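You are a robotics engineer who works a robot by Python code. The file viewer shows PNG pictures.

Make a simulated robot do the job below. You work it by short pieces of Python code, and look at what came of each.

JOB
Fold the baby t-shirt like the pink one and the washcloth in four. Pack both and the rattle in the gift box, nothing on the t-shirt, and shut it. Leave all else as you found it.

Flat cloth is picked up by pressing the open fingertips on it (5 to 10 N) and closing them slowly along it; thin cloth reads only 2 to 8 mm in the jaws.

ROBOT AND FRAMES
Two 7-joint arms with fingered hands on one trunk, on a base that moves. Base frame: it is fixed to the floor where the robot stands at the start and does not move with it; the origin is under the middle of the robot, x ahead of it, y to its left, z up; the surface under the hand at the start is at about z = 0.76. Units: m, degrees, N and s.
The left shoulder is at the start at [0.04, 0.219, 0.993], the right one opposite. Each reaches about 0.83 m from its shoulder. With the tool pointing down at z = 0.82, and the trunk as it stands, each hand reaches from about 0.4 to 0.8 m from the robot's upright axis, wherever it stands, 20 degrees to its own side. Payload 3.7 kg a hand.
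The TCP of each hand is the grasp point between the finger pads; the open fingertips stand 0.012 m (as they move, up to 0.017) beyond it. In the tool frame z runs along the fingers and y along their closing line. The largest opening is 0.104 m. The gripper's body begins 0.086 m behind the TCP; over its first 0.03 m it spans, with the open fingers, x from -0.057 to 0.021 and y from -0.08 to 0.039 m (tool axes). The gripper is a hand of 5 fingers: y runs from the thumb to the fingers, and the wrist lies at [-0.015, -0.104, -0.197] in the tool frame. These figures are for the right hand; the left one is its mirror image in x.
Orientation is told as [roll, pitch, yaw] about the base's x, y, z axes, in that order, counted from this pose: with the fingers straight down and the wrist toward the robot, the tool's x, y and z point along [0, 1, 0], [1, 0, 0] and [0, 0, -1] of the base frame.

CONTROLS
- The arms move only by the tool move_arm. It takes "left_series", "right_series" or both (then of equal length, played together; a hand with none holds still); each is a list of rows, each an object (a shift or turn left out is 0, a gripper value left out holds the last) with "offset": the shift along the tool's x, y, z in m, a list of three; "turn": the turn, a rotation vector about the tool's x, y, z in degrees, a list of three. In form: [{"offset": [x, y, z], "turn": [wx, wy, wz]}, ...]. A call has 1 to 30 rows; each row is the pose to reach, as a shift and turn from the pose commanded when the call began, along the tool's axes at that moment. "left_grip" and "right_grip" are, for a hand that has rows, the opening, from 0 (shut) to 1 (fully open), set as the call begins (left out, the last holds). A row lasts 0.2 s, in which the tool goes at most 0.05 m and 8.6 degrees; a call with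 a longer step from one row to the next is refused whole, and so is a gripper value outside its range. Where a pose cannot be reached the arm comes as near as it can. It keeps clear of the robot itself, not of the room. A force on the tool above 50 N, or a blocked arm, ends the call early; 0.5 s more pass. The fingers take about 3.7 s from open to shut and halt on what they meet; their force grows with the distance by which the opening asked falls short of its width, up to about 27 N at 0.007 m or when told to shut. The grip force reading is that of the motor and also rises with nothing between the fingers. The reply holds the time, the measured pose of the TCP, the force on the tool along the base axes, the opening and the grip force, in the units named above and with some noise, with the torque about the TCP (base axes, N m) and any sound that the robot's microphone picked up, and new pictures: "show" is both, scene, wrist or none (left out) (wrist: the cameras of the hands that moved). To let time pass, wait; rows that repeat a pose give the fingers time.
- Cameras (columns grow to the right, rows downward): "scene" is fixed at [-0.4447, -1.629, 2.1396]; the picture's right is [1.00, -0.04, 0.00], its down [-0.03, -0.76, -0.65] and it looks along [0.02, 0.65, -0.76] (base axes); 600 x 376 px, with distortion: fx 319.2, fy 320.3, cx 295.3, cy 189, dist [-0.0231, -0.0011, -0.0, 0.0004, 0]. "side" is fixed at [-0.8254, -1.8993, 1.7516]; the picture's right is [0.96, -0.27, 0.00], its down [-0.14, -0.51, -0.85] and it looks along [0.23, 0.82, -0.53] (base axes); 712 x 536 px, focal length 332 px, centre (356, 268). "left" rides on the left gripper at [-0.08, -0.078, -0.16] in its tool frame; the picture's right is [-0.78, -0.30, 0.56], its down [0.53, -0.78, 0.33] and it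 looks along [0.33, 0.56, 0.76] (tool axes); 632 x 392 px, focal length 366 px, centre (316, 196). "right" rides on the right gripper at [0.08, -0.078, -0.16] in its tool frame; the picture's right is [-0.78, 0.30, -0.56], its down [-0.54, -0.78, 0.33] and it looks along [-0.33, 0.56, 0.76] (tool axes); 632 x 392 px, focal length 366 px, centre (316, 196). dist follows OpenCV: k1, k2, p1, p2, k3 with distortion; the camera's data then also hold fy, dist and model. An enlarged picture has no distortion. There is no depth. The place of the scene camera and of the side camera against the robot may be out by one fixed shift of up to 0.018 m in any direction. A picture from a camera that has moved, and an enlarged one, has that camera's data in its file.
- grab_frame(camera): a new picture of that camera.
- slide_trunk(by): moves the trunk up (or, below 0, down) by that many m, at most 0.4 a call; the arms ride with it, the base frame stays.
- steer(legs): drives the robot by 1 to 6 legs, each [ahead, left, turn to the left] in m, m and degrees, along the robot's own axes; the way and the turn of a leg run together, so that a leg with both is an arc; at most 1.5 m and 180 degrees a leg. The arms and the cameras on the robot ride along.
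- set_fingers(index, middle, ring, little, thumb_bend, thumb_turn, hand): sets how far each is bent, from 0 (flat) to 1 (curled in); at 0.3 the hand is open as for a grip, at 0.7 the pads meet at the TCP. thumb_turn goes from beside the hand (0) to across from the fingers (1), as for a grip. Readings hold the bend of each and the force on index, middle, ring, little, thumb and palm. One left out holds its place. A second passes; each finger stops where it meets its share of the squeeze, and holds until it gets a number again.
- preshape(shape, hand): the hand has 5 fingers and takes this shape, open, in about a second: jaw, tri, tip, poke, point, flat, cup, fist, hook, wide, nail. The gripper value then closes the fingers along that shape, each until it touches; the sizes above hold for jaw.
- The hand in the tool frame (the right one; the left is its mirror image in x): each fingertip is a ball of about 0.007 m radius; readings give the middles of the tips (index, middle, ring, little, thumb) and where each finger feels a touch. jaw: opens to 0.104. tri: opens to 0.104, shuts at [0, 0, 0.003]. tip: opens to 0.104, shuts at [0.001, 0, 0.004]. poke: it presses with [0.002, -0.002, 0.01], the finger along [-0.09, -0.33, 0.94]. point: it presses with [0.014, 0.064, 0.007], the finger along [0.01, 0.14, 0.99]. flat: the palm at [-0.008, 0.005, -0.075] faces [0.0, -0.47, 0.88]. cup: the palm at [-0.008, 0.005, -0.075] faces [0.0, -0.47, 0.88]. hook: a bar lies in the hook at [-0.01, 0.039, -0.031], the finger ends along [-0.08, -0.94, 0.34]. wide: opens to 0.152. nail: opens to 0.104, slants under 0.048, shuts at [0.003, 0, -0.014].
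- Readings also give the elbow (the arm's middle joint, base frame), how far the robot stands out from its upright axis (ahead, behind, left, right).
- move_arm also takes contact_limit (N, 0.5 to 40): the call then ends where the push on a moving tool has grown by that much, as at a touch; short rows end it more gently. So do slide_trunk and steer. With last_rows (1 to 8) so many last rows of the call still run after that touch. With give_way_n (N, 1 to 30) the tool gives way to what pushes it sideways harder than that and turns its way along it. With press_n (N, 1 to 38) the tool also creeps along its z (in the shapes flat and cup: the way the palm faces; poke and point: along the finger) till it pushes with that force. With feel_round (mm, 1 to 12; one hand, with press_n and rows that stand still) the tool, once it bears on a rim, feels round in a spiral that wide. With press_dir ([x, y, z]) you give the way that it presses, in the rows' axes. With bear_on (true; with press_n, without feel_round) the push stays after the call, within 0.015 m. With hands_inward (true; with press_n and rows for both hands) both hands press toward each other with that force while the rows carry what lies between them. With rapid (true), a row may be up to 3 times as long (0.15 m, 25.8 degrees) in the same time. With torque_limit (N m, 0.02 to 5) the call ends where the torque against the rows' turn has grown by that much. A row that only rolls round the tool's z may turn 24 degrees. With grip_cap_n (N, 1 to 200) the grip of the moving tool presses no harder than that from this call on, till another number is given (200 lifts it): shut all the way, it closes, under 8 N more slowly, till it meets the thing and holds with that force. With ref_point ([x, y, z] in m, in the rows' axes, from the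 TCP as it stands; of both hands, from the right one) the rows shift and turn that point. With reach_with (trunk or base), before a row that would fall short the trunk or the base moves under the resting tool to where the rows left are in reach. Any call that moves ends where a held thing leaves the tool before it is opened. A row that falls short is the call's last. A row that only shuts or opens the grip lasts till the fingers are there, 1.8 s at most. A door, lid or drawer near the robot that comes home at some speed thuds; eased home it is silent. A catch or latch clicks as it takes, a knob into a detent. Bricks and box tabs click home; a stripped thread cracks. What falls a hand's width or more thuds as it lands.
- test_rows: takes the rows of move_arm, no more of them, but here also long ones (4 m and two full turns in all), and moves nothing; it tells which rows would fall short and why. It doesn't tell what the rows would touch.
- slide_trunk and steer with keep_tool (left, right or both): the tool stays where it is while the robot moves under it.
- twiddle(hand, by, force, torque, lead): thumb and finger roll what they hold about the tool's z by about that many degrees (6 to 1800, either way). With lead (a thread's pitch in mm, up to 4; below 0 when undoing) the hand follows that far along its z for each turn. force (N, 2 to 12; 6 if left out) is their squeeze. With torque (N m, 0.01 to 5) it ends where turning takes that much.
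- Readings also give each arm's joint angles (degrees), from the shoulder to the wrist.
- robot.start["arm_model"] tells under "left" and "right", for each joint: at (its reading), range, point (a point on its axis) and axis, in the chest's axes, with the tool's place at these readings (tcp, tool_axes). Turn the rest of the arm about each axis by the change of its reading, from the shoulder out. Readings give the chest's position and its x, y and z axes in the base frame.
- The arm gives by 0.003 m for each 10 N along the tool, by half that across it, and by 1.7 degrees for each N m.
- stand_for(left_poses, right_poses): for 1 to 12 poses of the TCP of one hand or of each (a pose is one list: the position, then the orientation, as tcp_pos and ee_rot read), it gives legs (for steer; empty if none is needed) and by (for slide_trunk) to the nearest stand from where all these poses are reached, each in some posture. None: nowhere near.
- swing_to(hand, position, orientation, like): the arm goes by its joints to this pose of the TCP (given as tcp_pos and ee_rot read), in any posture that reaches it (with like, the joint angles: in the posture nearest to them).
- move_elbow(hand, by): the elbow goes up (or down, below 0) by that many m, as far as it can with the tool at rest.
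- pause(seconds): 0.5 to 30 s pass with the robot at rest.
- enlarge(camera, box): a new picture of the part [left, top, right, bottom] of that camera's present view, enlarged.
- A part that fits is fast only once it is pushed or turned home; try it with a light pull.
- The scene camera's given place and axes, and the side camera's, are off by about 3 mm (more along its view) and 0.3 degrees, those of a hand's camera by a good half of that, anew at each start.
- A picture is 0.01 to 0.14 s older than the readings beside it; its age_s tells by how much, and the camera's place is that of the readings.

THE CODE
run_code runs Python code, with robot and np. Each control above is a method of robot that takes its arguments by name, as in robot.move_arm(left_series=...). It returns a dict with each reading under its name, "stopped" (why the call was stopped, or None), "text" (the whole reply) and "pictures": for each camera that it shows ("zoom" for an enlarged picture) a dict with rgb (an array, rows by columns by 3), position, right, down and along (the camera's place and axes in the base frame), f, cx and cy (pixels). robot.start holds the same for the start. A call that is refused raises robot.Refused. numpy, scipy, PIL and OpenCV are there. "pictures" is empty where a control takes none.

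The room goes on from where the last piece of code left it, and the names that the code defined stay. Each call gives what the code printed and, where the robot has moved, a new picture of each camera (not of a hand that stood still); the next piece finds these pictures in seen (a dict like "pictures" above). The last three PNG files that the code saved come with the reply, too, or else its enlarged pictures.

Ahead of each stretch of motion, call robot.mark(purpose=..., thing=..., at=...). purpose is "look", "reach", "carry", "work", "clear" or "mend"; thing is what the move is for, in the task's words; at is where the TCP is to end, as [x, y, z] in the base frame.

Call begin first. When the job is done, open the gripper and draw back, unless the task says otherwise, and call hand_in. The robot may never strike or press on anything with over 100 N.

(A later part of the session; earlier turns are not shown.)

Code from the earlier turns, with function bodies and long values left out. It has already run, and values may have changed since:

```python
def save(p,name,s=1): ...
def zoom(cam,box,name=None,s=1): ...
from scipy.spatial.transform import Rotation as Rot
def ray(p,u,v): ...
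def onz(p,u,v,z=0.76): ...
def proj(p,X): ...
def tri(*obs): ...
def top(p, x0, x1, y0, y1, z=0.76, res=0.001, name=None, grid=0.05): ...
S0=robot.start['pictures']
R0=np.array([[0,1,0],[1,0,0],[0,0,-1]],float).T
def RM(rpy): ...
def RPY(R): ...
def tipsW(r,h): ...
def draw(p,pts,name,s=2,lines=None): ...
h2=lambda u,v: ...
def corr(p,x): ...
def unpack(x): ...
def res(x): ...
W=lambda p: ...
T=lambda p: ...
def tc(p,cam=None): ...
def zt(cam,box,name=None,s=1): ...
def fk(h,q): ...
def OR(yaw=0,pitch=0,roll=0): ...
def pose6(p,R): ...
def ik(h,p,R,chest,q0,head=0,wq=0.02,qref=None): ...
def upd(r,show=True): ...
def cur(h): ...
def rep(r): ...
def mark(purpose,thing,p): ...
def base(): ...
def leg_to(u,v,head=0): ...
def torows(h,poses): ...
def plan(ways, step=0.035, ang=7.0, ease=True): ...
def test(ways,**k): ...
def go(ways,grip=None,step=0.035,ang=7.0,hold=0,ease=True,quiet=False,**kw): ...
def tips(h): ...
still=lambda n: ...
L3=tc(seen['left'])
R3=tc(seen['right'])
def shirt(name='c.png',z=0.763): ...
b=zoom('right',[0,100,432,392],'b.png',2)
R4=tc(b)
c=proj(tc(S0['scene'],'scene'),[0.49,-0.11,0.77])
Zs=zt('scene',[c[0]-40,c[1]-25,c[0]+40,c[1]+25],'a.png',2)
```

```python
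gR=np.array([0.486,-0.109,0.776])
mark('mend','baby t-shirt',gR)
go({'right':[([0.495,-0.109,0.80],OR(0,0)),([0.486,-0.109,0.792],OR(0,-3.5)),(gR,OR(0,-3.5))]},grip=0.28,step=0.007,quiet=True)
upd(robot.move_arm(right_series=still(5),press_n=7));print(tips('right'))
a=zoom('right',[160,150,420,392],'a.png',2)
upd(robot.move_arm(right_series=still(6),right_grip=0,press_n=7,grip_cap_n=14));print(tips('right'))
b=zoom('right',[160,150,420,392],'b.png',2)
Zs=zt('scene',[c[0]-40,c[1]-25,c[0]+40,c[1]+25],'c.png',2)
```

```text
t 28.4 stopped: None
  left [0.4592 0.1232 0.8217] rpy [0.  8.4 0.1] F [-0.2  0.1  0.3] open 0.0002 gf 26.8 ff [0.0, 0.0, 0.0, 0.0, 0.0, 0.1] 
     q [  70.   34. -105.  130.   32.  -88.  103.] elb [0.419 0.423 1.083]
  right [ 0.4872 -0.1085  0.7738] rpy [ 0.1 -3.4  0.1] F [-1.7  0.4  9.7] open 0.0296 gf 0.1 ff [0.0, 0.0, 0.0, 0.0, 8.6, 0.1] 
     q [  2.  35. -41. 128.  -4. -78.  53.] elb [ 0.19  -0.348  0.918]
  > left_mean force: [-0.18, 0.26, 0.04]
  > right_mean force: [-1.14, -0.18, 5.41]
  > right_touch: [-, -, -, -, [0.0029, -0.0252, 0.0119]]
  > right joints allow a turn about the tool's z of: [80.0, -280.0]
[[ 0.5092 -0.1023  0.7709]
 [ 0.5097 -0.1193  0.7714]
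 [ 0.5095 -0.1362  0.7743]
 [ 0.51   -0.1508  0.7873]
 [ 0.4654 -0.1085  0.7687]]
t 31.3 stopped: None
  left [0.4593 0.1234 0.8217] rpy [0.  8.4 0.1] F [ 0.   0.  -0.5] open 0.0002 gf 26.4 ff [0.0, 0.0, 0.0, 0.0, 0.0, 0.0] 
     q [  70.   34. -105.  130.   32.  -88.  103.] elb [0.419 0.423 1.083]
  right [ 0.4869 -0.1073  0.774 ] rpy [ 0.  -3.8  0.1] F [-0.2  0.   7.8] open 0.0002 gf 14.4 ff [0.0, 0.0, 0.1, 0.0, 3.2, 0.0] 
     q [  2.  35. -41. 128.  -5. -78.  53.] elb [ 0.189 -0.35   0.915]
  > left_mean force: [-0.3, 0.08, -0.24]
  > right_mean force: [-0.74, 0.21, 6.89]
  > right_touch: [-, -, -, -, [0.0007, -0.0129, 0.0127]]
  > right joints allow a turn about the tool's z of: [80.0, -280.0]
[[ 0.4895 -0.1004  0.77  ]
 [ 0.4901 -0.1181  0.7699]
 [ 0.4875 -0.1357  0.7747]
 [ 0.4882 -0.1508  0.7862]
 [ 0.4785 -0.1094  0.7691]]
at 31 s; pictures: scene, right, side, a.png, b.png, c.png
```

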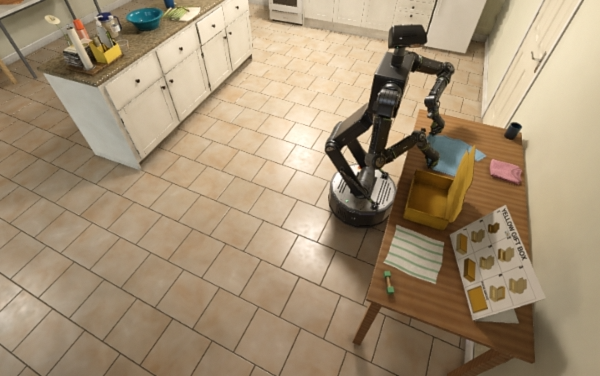

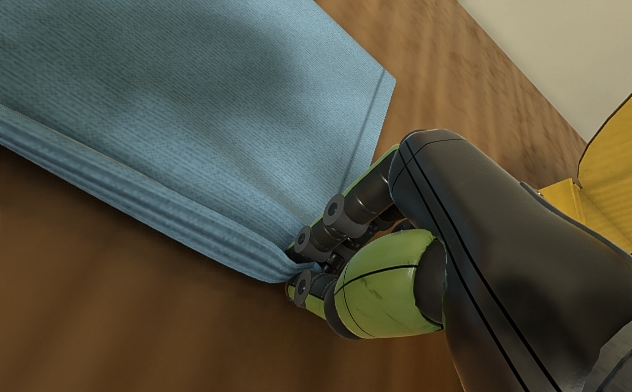

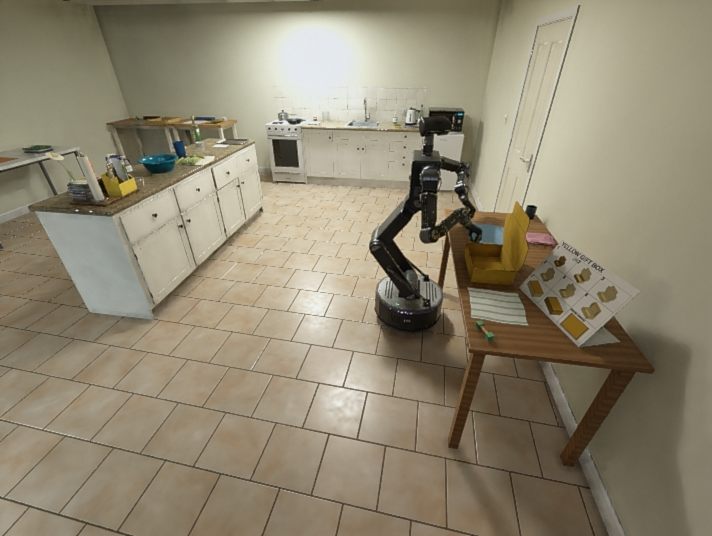

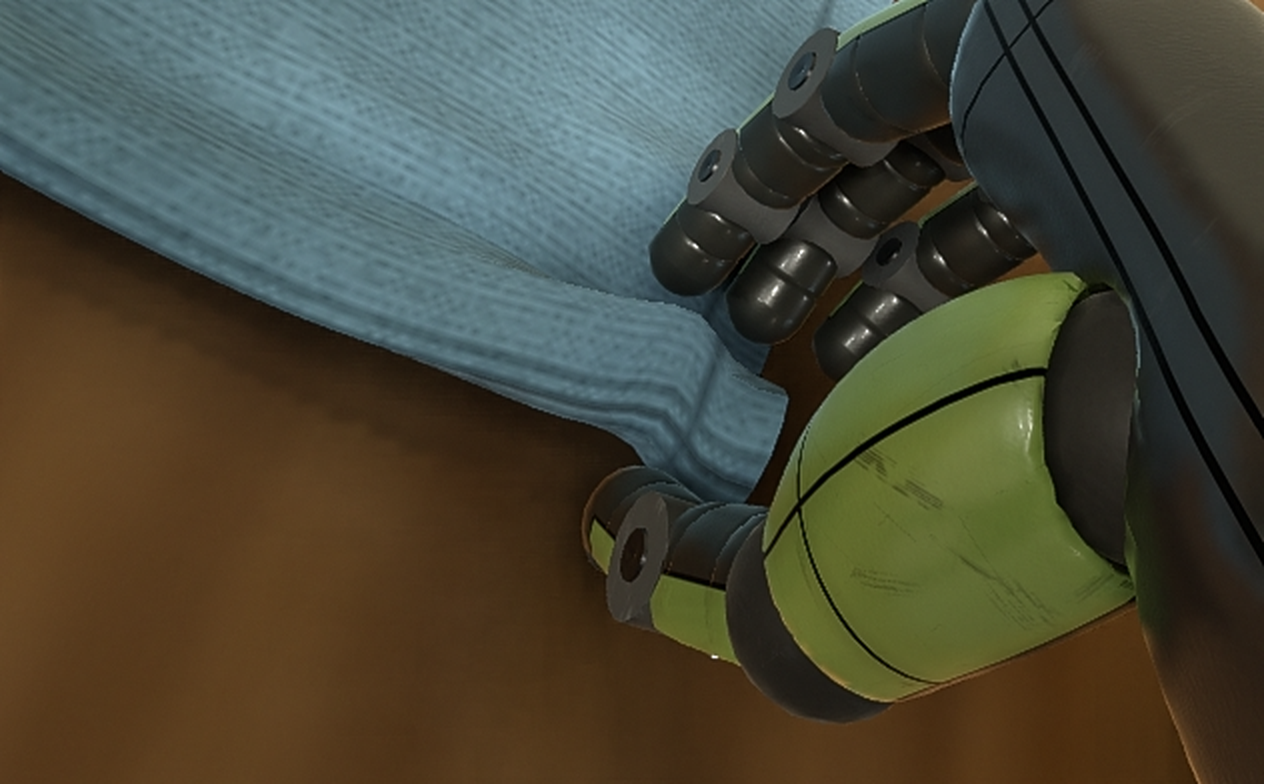

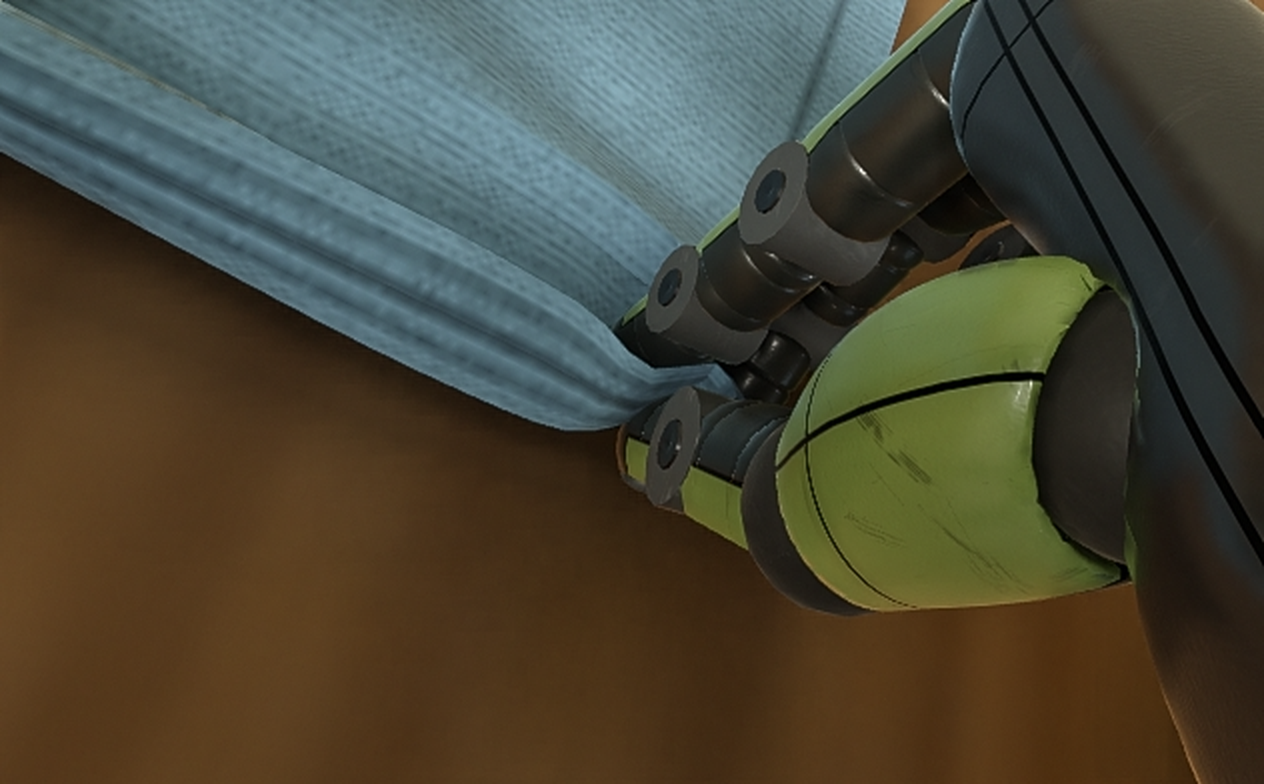

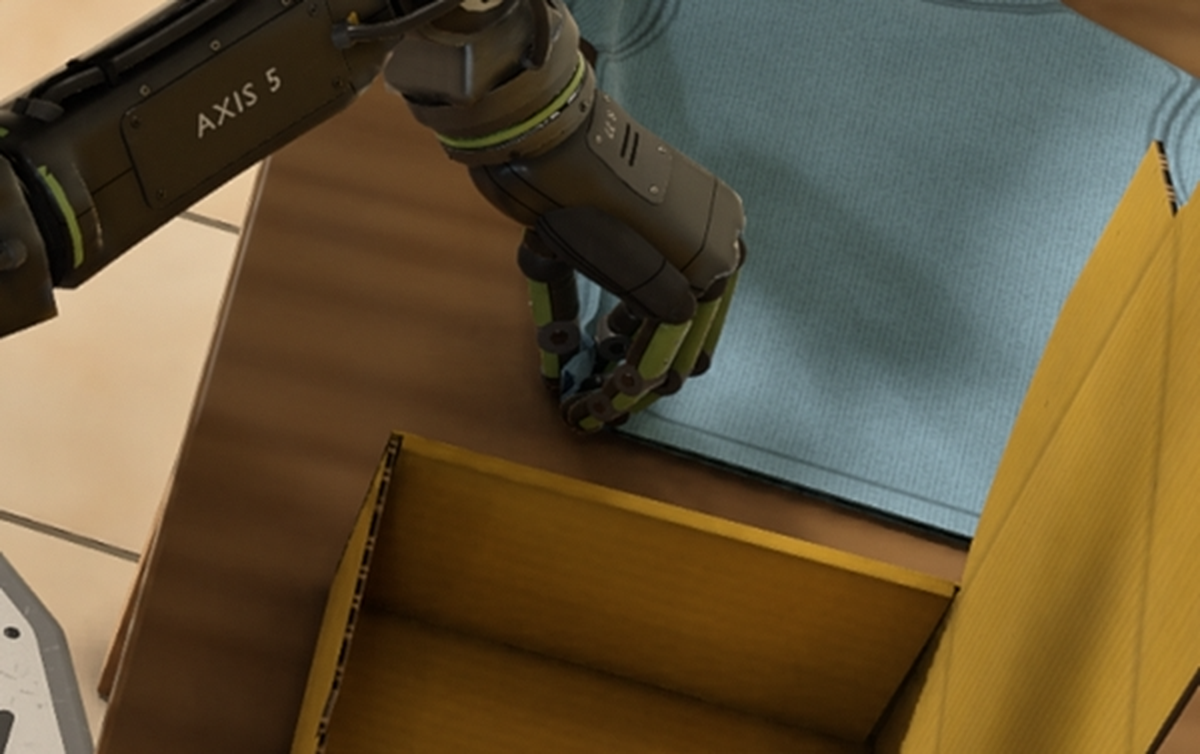

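```python
print('hemF',onz(tc(seen['right']),396,79,0.763))
def O(yaw=0,pitch=0,lean=0): return Rot.from_euler('yxz',[pitch,lean,yaw],degrees=True).as_matrix()@R0
def E(p,R,d=0.008): return (np.array(p,float)-d*R[:,2],R)
w={'left':[E([0.478,0.123,0.826],O(0,14,-1)),E([0.515,0.123,0.836],O(0,24,-4)),E([0.56,0.123,0.82],O(0,35,-6)),E([0.595,0.123,0.782],O(0,44,-6))],
   'right':[E([0.491,-0.108,0.782],O(0,6,-2)),E([0.51,-0.108,0.793],O(0,20,-5)),E([0.531,-0.108,0.790],O(0,33,-8)),E([0.543,-0.108,0.779],O(0,44,-8))]}
if test(w,step=0.014,ang=5):
    mark('work','baby t-shirt',w['left'][-1][0])
    go(w,step=0.014,ang=5)
    Zs=zt('scene',[410,120,500,180],'a.png',2)
    top(Zs,0.42,0.85,-0.2,0.3,z=0.768,res=0.0005,name='b.png')
    Zs2=zt('side',[455,200,525,255],'c.png',2)
```

```text
hemF [ 0.7099 -0.1434  0.763 ]
14 rows: ['every row is in reach']
t 35.1 stopped: None
  left [0.603  0.1222 0.7867] rpy [-8.  43.4 -5.7] F [-0.3  0.2 -0.5] open 0.0002 gf 27.4 ff [0.0, 0.0, 0.1, 0.1, 0.0, 0.0] 
     q [ 71.  20. -92.  64.  86. -76.  43.] elb [0.453 0.35  1.082]
  right [ 0.5485 -0.1077  0.7814] rpy [-11.3  43.6  -7.9] F [-0.1  0.6 -0.3] open 0.0002 gf 14.1 ff [0.1, 0.1, 0.0, 0.0, 0.0, 0.0] 
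     q [  37.   14.  -37.   82.   29. -114.   34.] elb [ 0.361 -0.244  0.943]
  > left joints allow a turn about the tool's z of: [70.0, -60.0]
  > right joints allow a turn about the tool's z of: [80.0, -100.0]
at 37 s; pictures: scene, right, left, side, a.png, b.png, c.png
```

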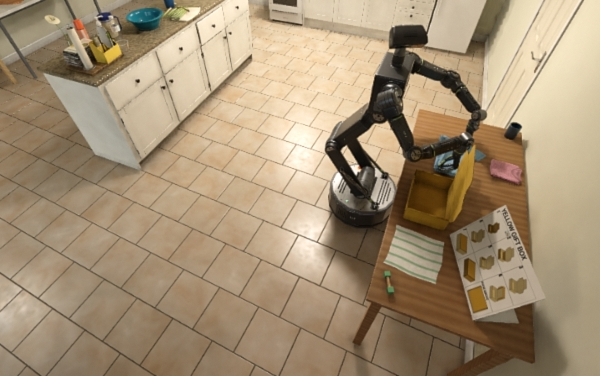

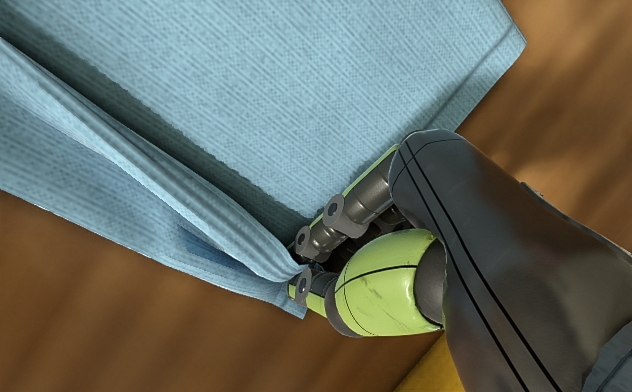

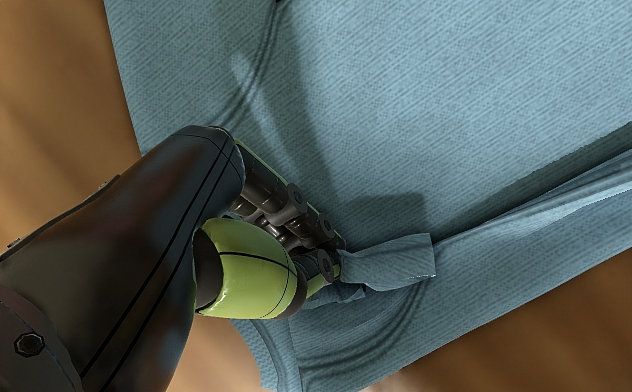

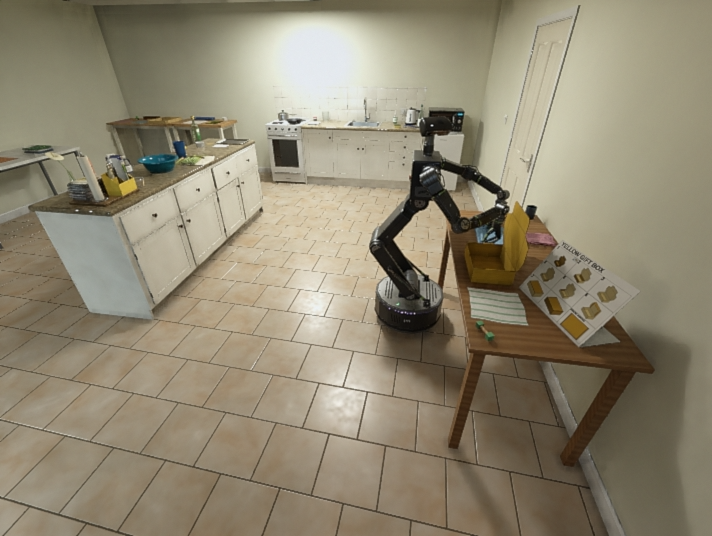

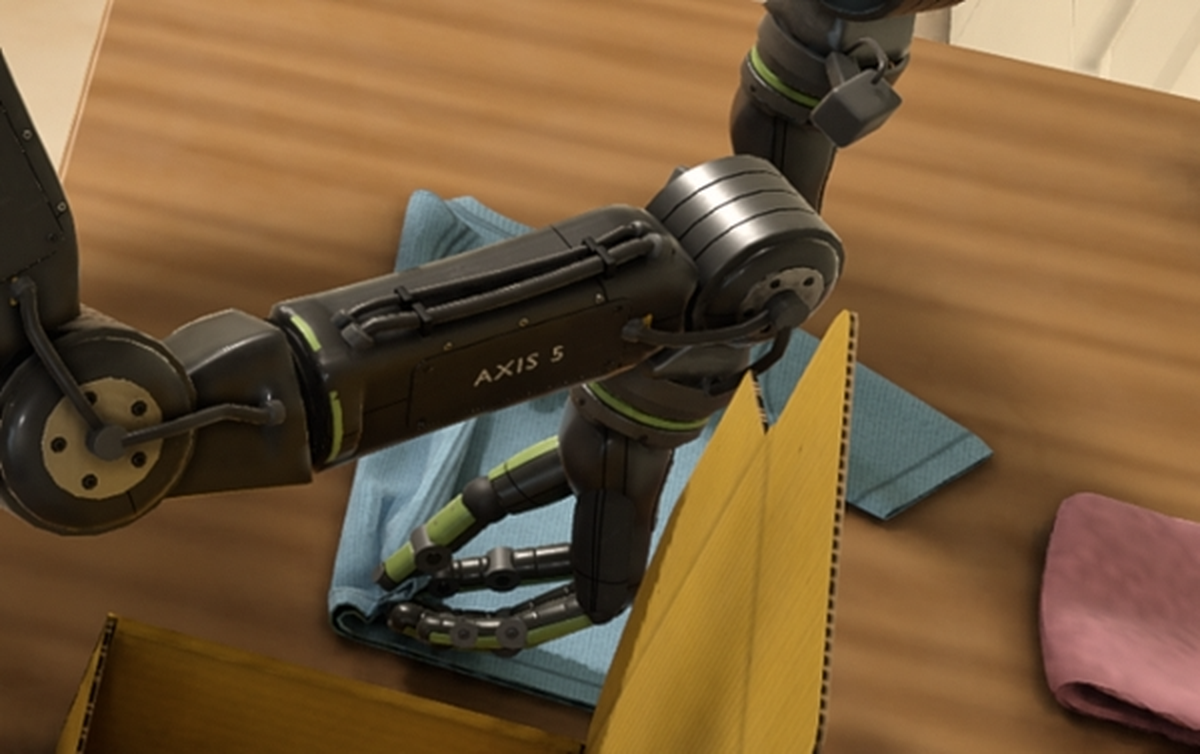

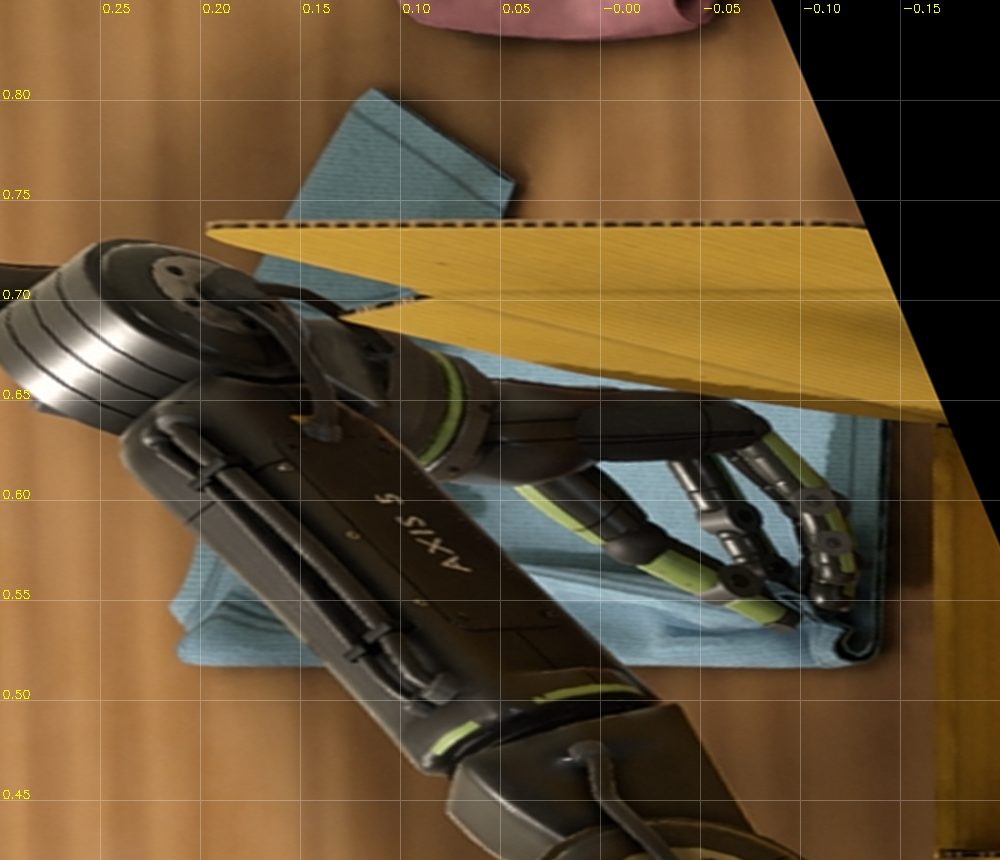

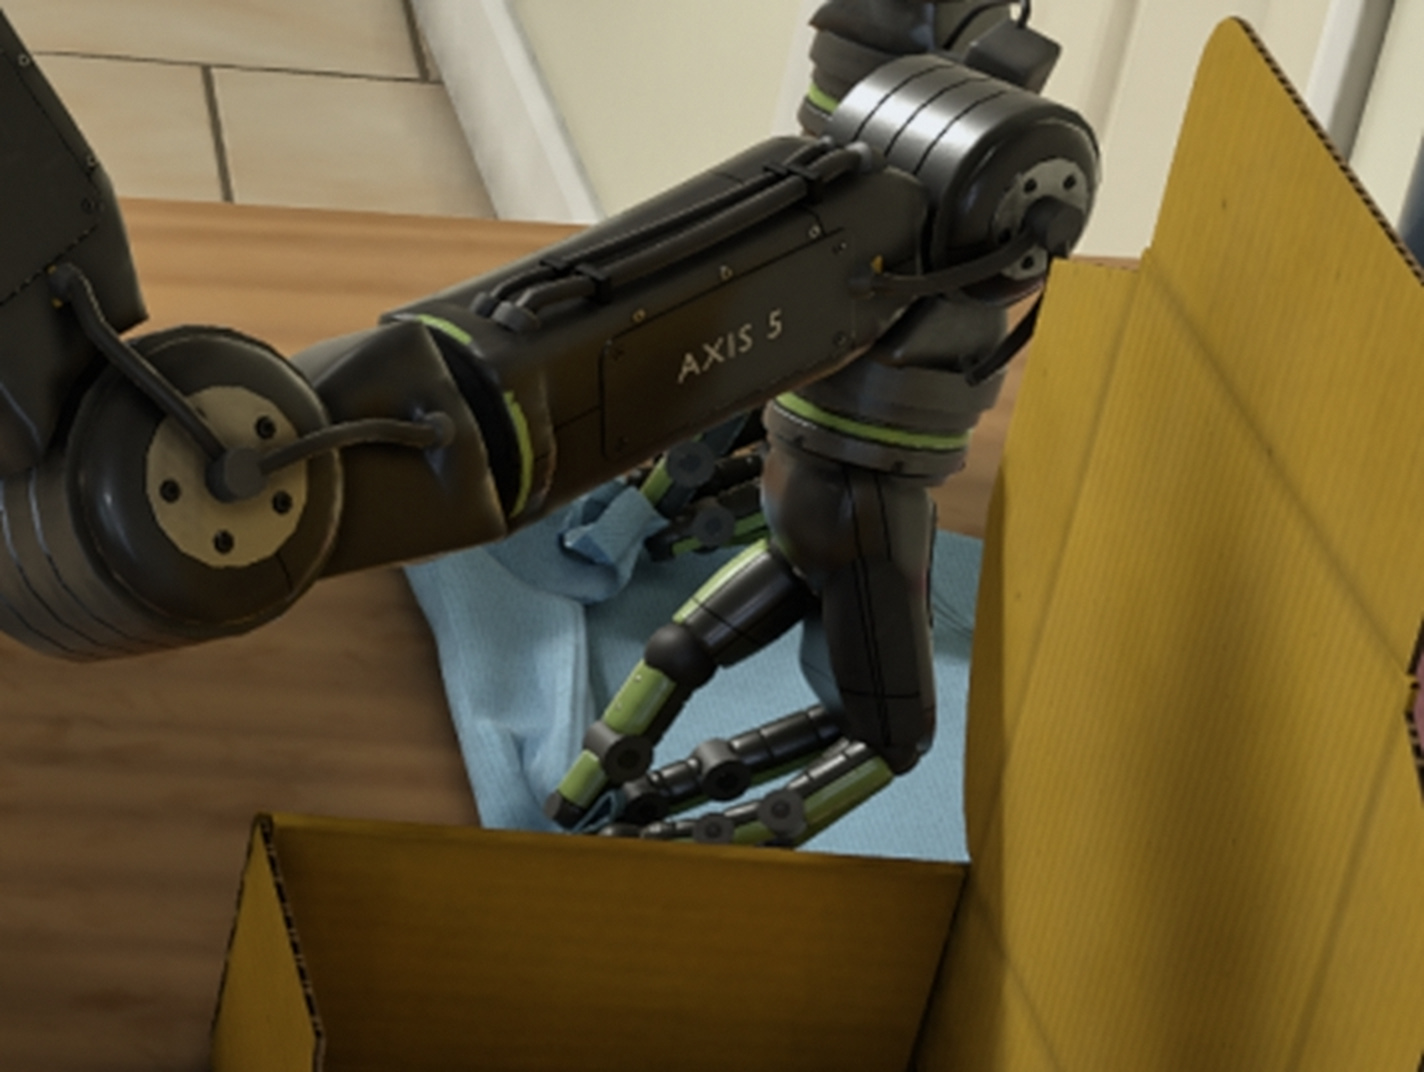

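```python
pl,Rl=cur('left');pr,Rr_=cur('right')
mark('clear','baby t-shirt',[0.68,0.125,0.85])
go({'left':[(pl+[0.002,0,0.005],Rl)],'right':[(pr+[0.002,0,0.008],Rr_)]},grip=0.27,step=0.002,hold=1,quiet=True)
w={'left':[(pl+[0.04,0,0.012],Rl),([0.70,0.125,0.86],O(0,15,-3))],'right':[(pr+[0.035,0.002,0.018],O(0,38,-8)),([0.64,-0.10,0.85],O(0,12,-8))]}
if test(w,step=0.02):
    go(w,step=0.02)
Zs=zt('scene',[410,120,500,180]);top(Zs,0.42,0.85,-0.2,0.3,z=0.768,res=0.0005,name='b.png')
Zs2=zt('side',[455,200,525,255],'c.png',2)
```

```text
8 rows: ['every row is in reach']
t 42.1 stopped: None
  left [0.697  0.1249 0.8591] rpy [-2.9 14.8 -0.5] F [ 0.1 -0.3 -0.7] open 0.0285 gf 0.1 ff [0.0, 0.0, 0.0, 0.0, 0.1, 0.1] 
     q [ 81.  24. -95.  77.  66. -65.  60.] elb [0.46  0.37  1.133]
  right [ 0.6388 -0.1009  0.8493] rpy [-8.3 11.8 -1.4] F [-0.   0.8  0.1] open 0.027 gf 0.2 ff [0.0, 0.1, 0.0, 0.0, 0.1, 0.0] 
     q [ 41.  20. -42.  97.  20. -99.  38.] elb [ 0.374 -0.277  0.968]
  > left joints allow a turn about the tool's z of: [80.0, -80.0]
  > right joints allow a turn about the tool's z of: [120.0, -130.0]
at 42 s; pictures: scene, right, left, side, b.png, c.png
```

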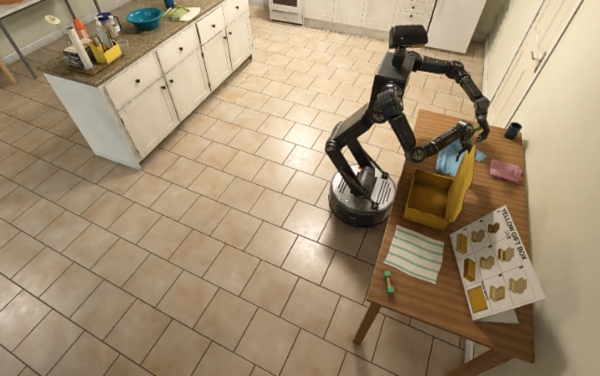

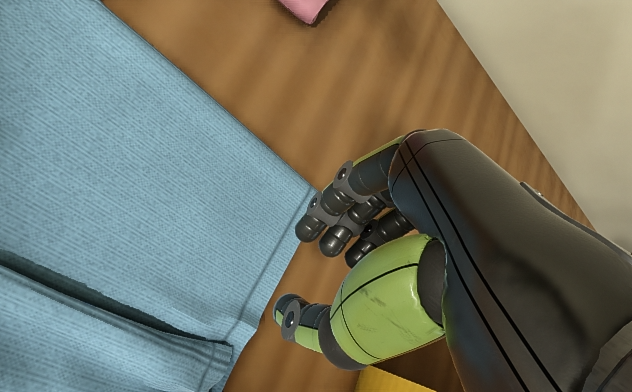

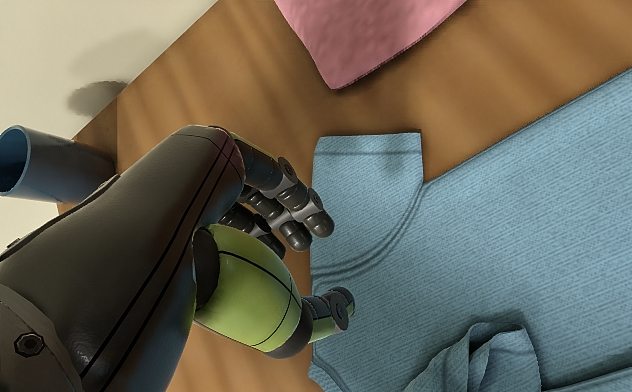

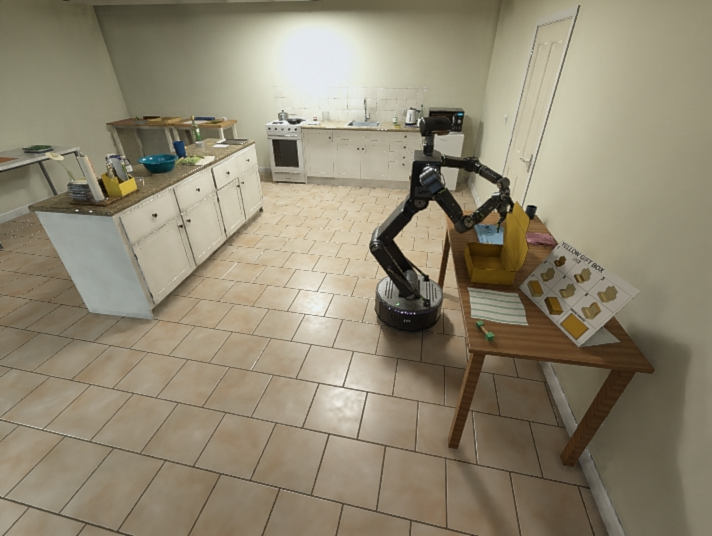

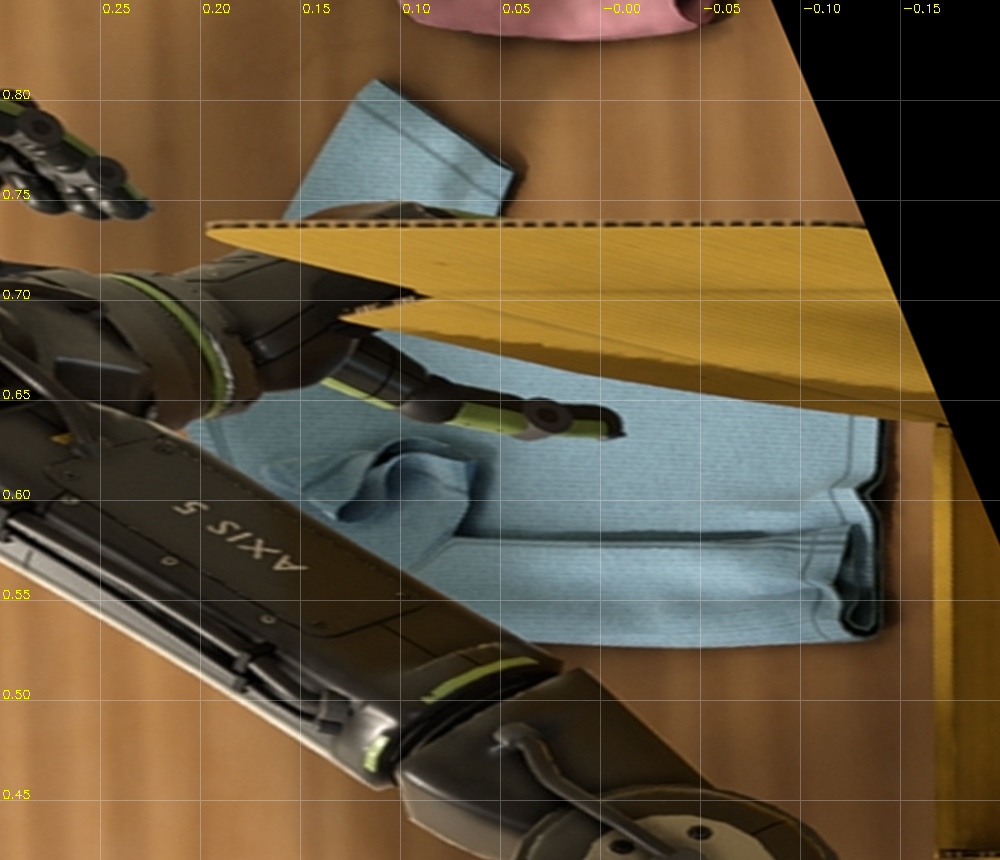

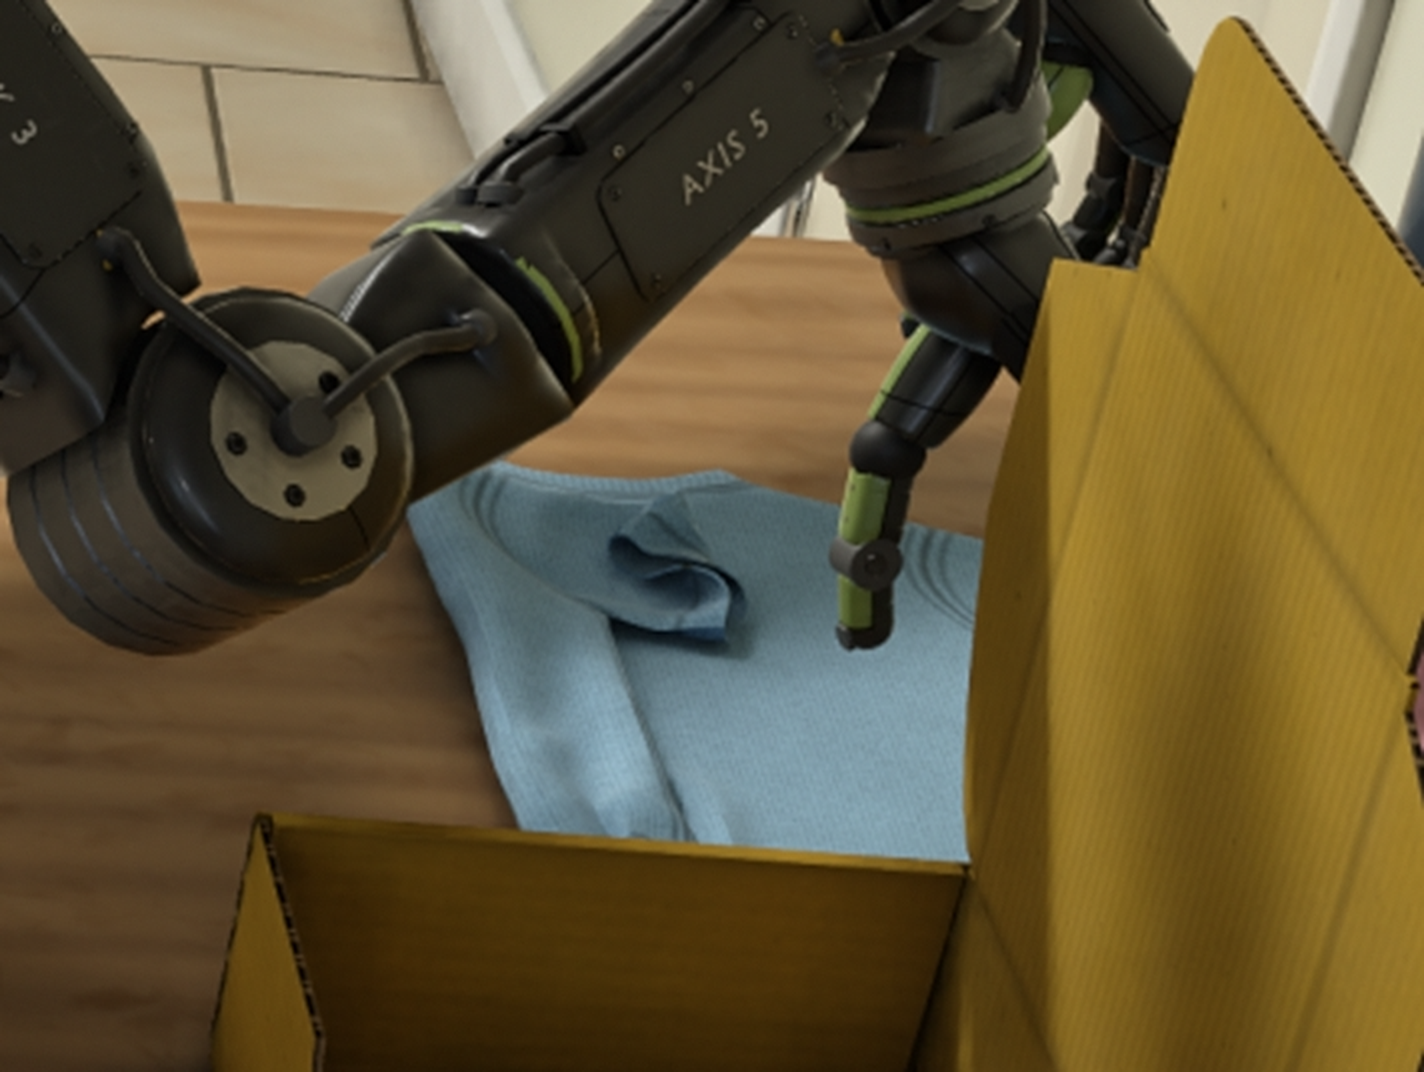

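```python
L5=tc(seen['left']);R5=tc(seen['right'])
Zs=zt('scene',[430,135,480,166],'a.png',2)
print(tri((Zs,*proj(Zs,[0.591,0.132,0.768])),(Zs2,*h2(610,543))))
print(tri((Zs,*proj(Zs,[0.619,0.066,0.768])),(Zs2,*h2(726,625))))
print(tri((Zs,*proj(Zs,[0.581,0.074,0.768])),(Zs2,*h2(610,618))))
print('slv',onz(L5,318,138,.764),onz(L5,420,133,.764),'pit',onz(L5,424,182,.763),'hemF',onz(R5,318,190,.763),'edge',onz(R5,100,0,.763),'hem',onz(R5,258,325,.763),'col',onz(L5,308,376,.763))
top(L5,0.55,0.88,-0.2,0.25,z=0.764,res=0.0005,name='b.png')
top(R5,0.5,0.88,-0.2,0.25,z=0.764,res=0.0005,name='c.png')
```

```text
(array([0.5888, 0.1185, 0.7783]), [0.0001, 0.0001])
(array([0.6155, 0.0489, 0.7817]), [0.0004, 0.0004])
(array([0.5805, 0.066 , 0.774 ]), [0.0007, 0.0007])
slv [0.8118 0.1173 0.764 ] [0.7646 0.0456 0.764 ] pit [0.7307 0.0625 0.763 ] hemF [ 0.7187 -0.1339  0.763 ] edge [0.7255 0.0596 0.763 ] hem [ 0.6038 -0.1391  0.763 ] col [0.6452 0.2161 0.763 ]
at 42 s; pictures: a.png, b.png, c.png
```

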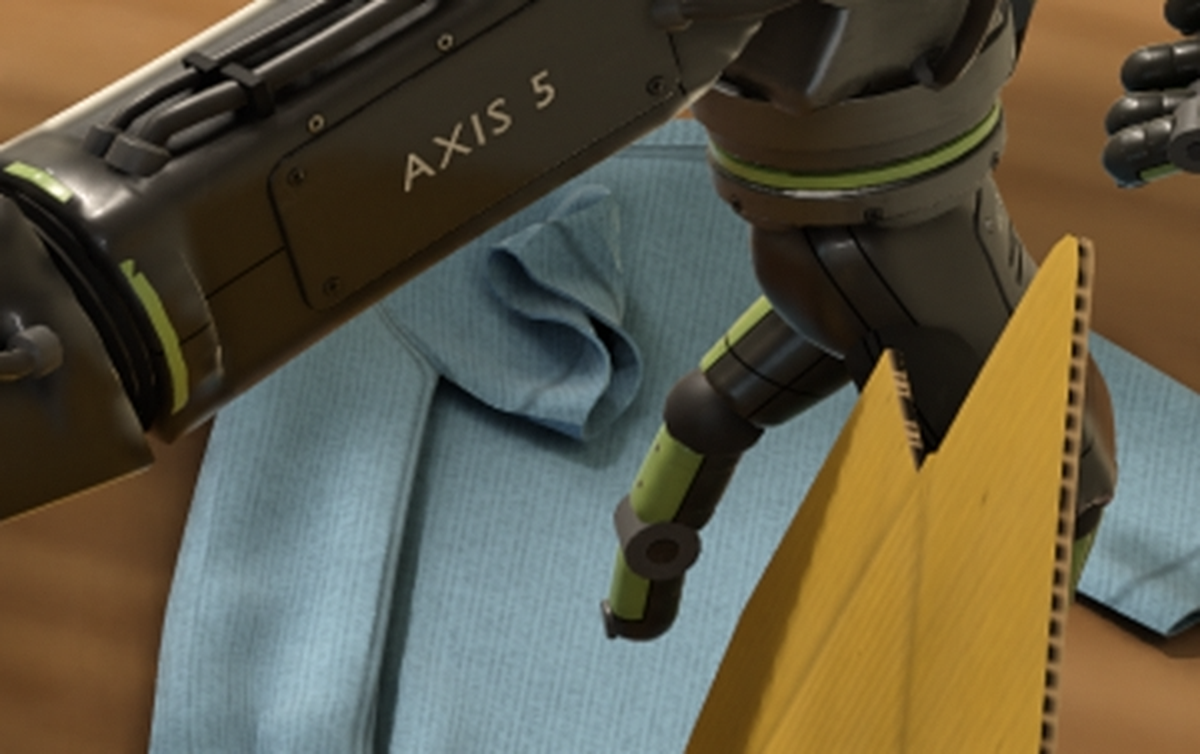

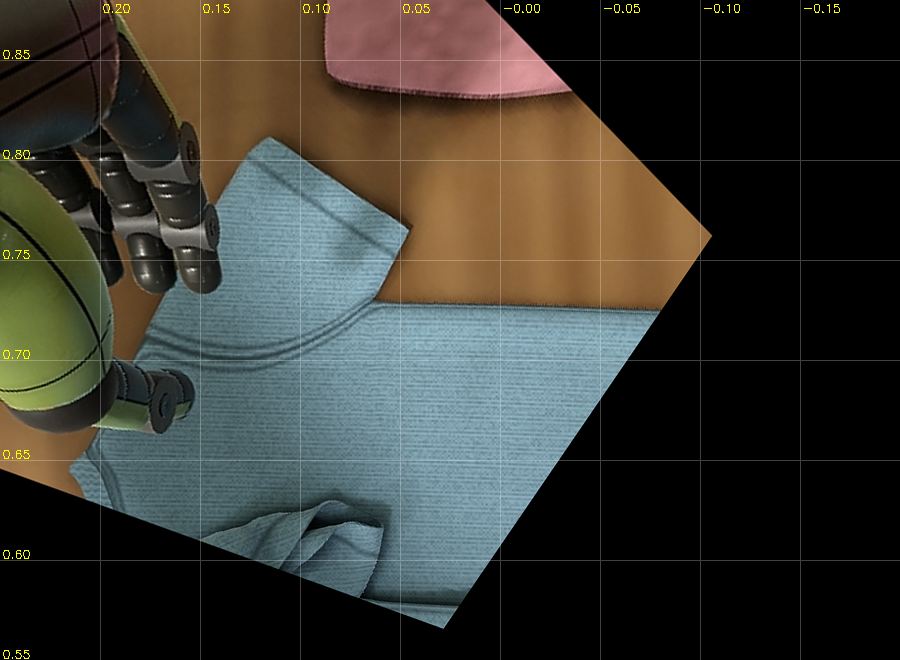

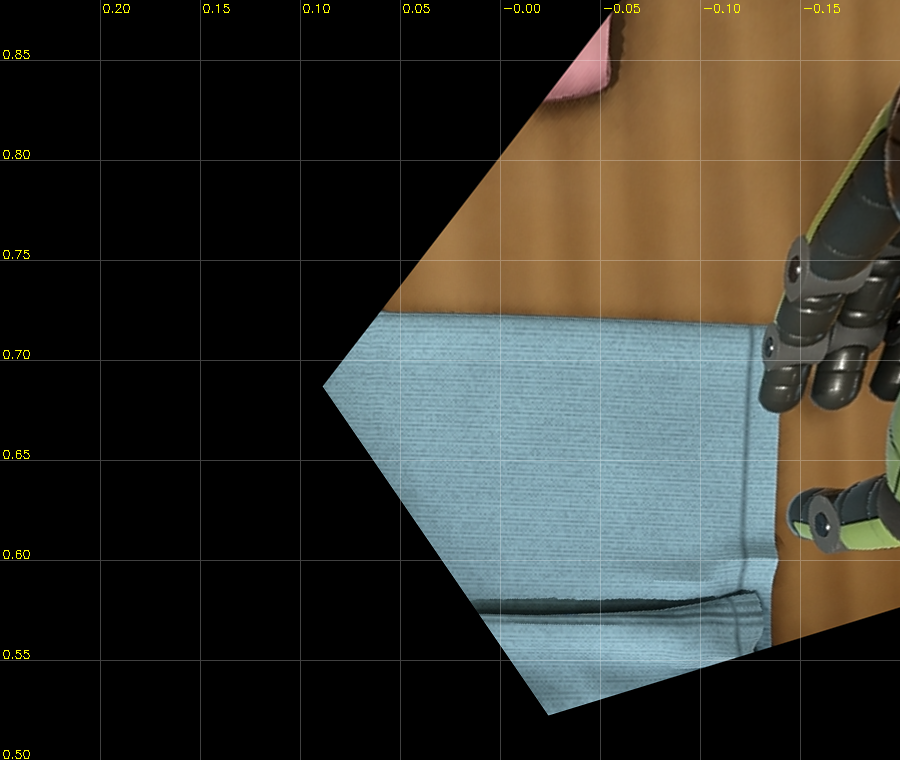

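```python
def TH_(p,R,y=-0.022): return (np.array(p,float)-R@np.array([0,y,0.003]),R)
Rs=O(-12,-22,0)
gR=np.array([0.7085,-0.113,0.80]);RgR=O(0,2.3,-1.5)
w={'left':[([0.63,0.145,0.825],O(-12,-8,-3)),TH_([0.565,0.124,0.797],Rs),TH_([0.569,0.122,0.7815],Rs),TH_([0.662,0.112,0.7805],Rs),([0.745,0.112,0.825],O(-25,0,0))],
   'right':[([0.665,-0.11,0.845],O(0,8,-4)),([0.685,-0.112,0.835],O(0,5,-3)),([0.688,-0.112,0.832],O(0,5,-3)),([0.70,-0.113,0.82],RgR),(gR+[0,0,0.01],RgR)]}
st=[0.03,0.02,0.008,0.012,0.025]
if test(w,step=st):
    mark('mend','baby t-shirt',w['left'][3][0])
    go(w,step=st,grip=0.29)
Zs=zt('scene',[410,120,500,180]);top(Zs,0.42,0.85,-0.2,0.3,z=0.768,res=0.0005,name='b.png')
Zs2=zt('side',[455,200,525,255],'c.png',2)
```

```text
21 rows: ['every row is in reach']
t 46.7 stopped: None
  left [0.7452 0.1113 0.8272] rpy [  0.1   0.3 -25.3] F [ 0.1  0.2 -0.6] open 0.0293 gf 0.1 ff [0.1, 0.1, 0.1, 0.0, 0.0, 0.0] 
     q [  84.   21. -111.   70.   67.  -34.   41.] elb [0.467 0.358 1.144]
  right [ 0.7092 -0.1113  0.8103] rpy [-1.2  2.2 -0.2] F [-0.1 -0.2 -0.2] open 0.0287 gf 0.0 ff [0.0, 0.0, 0.1, 0.0, 0.0, 0.0] 
     q [ 39.  20. -39.  84.  18. -76.  35.] elb [ 0.366 -0.277  0.958]
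  > left joints allow a turn about the tool's z of: [10.0, -90.0]
  > right joints allow a turn about the tool's z of: [100.0, -100.0]
at 47 s; pictures: scene, right, left, side, b.png, c.png
```

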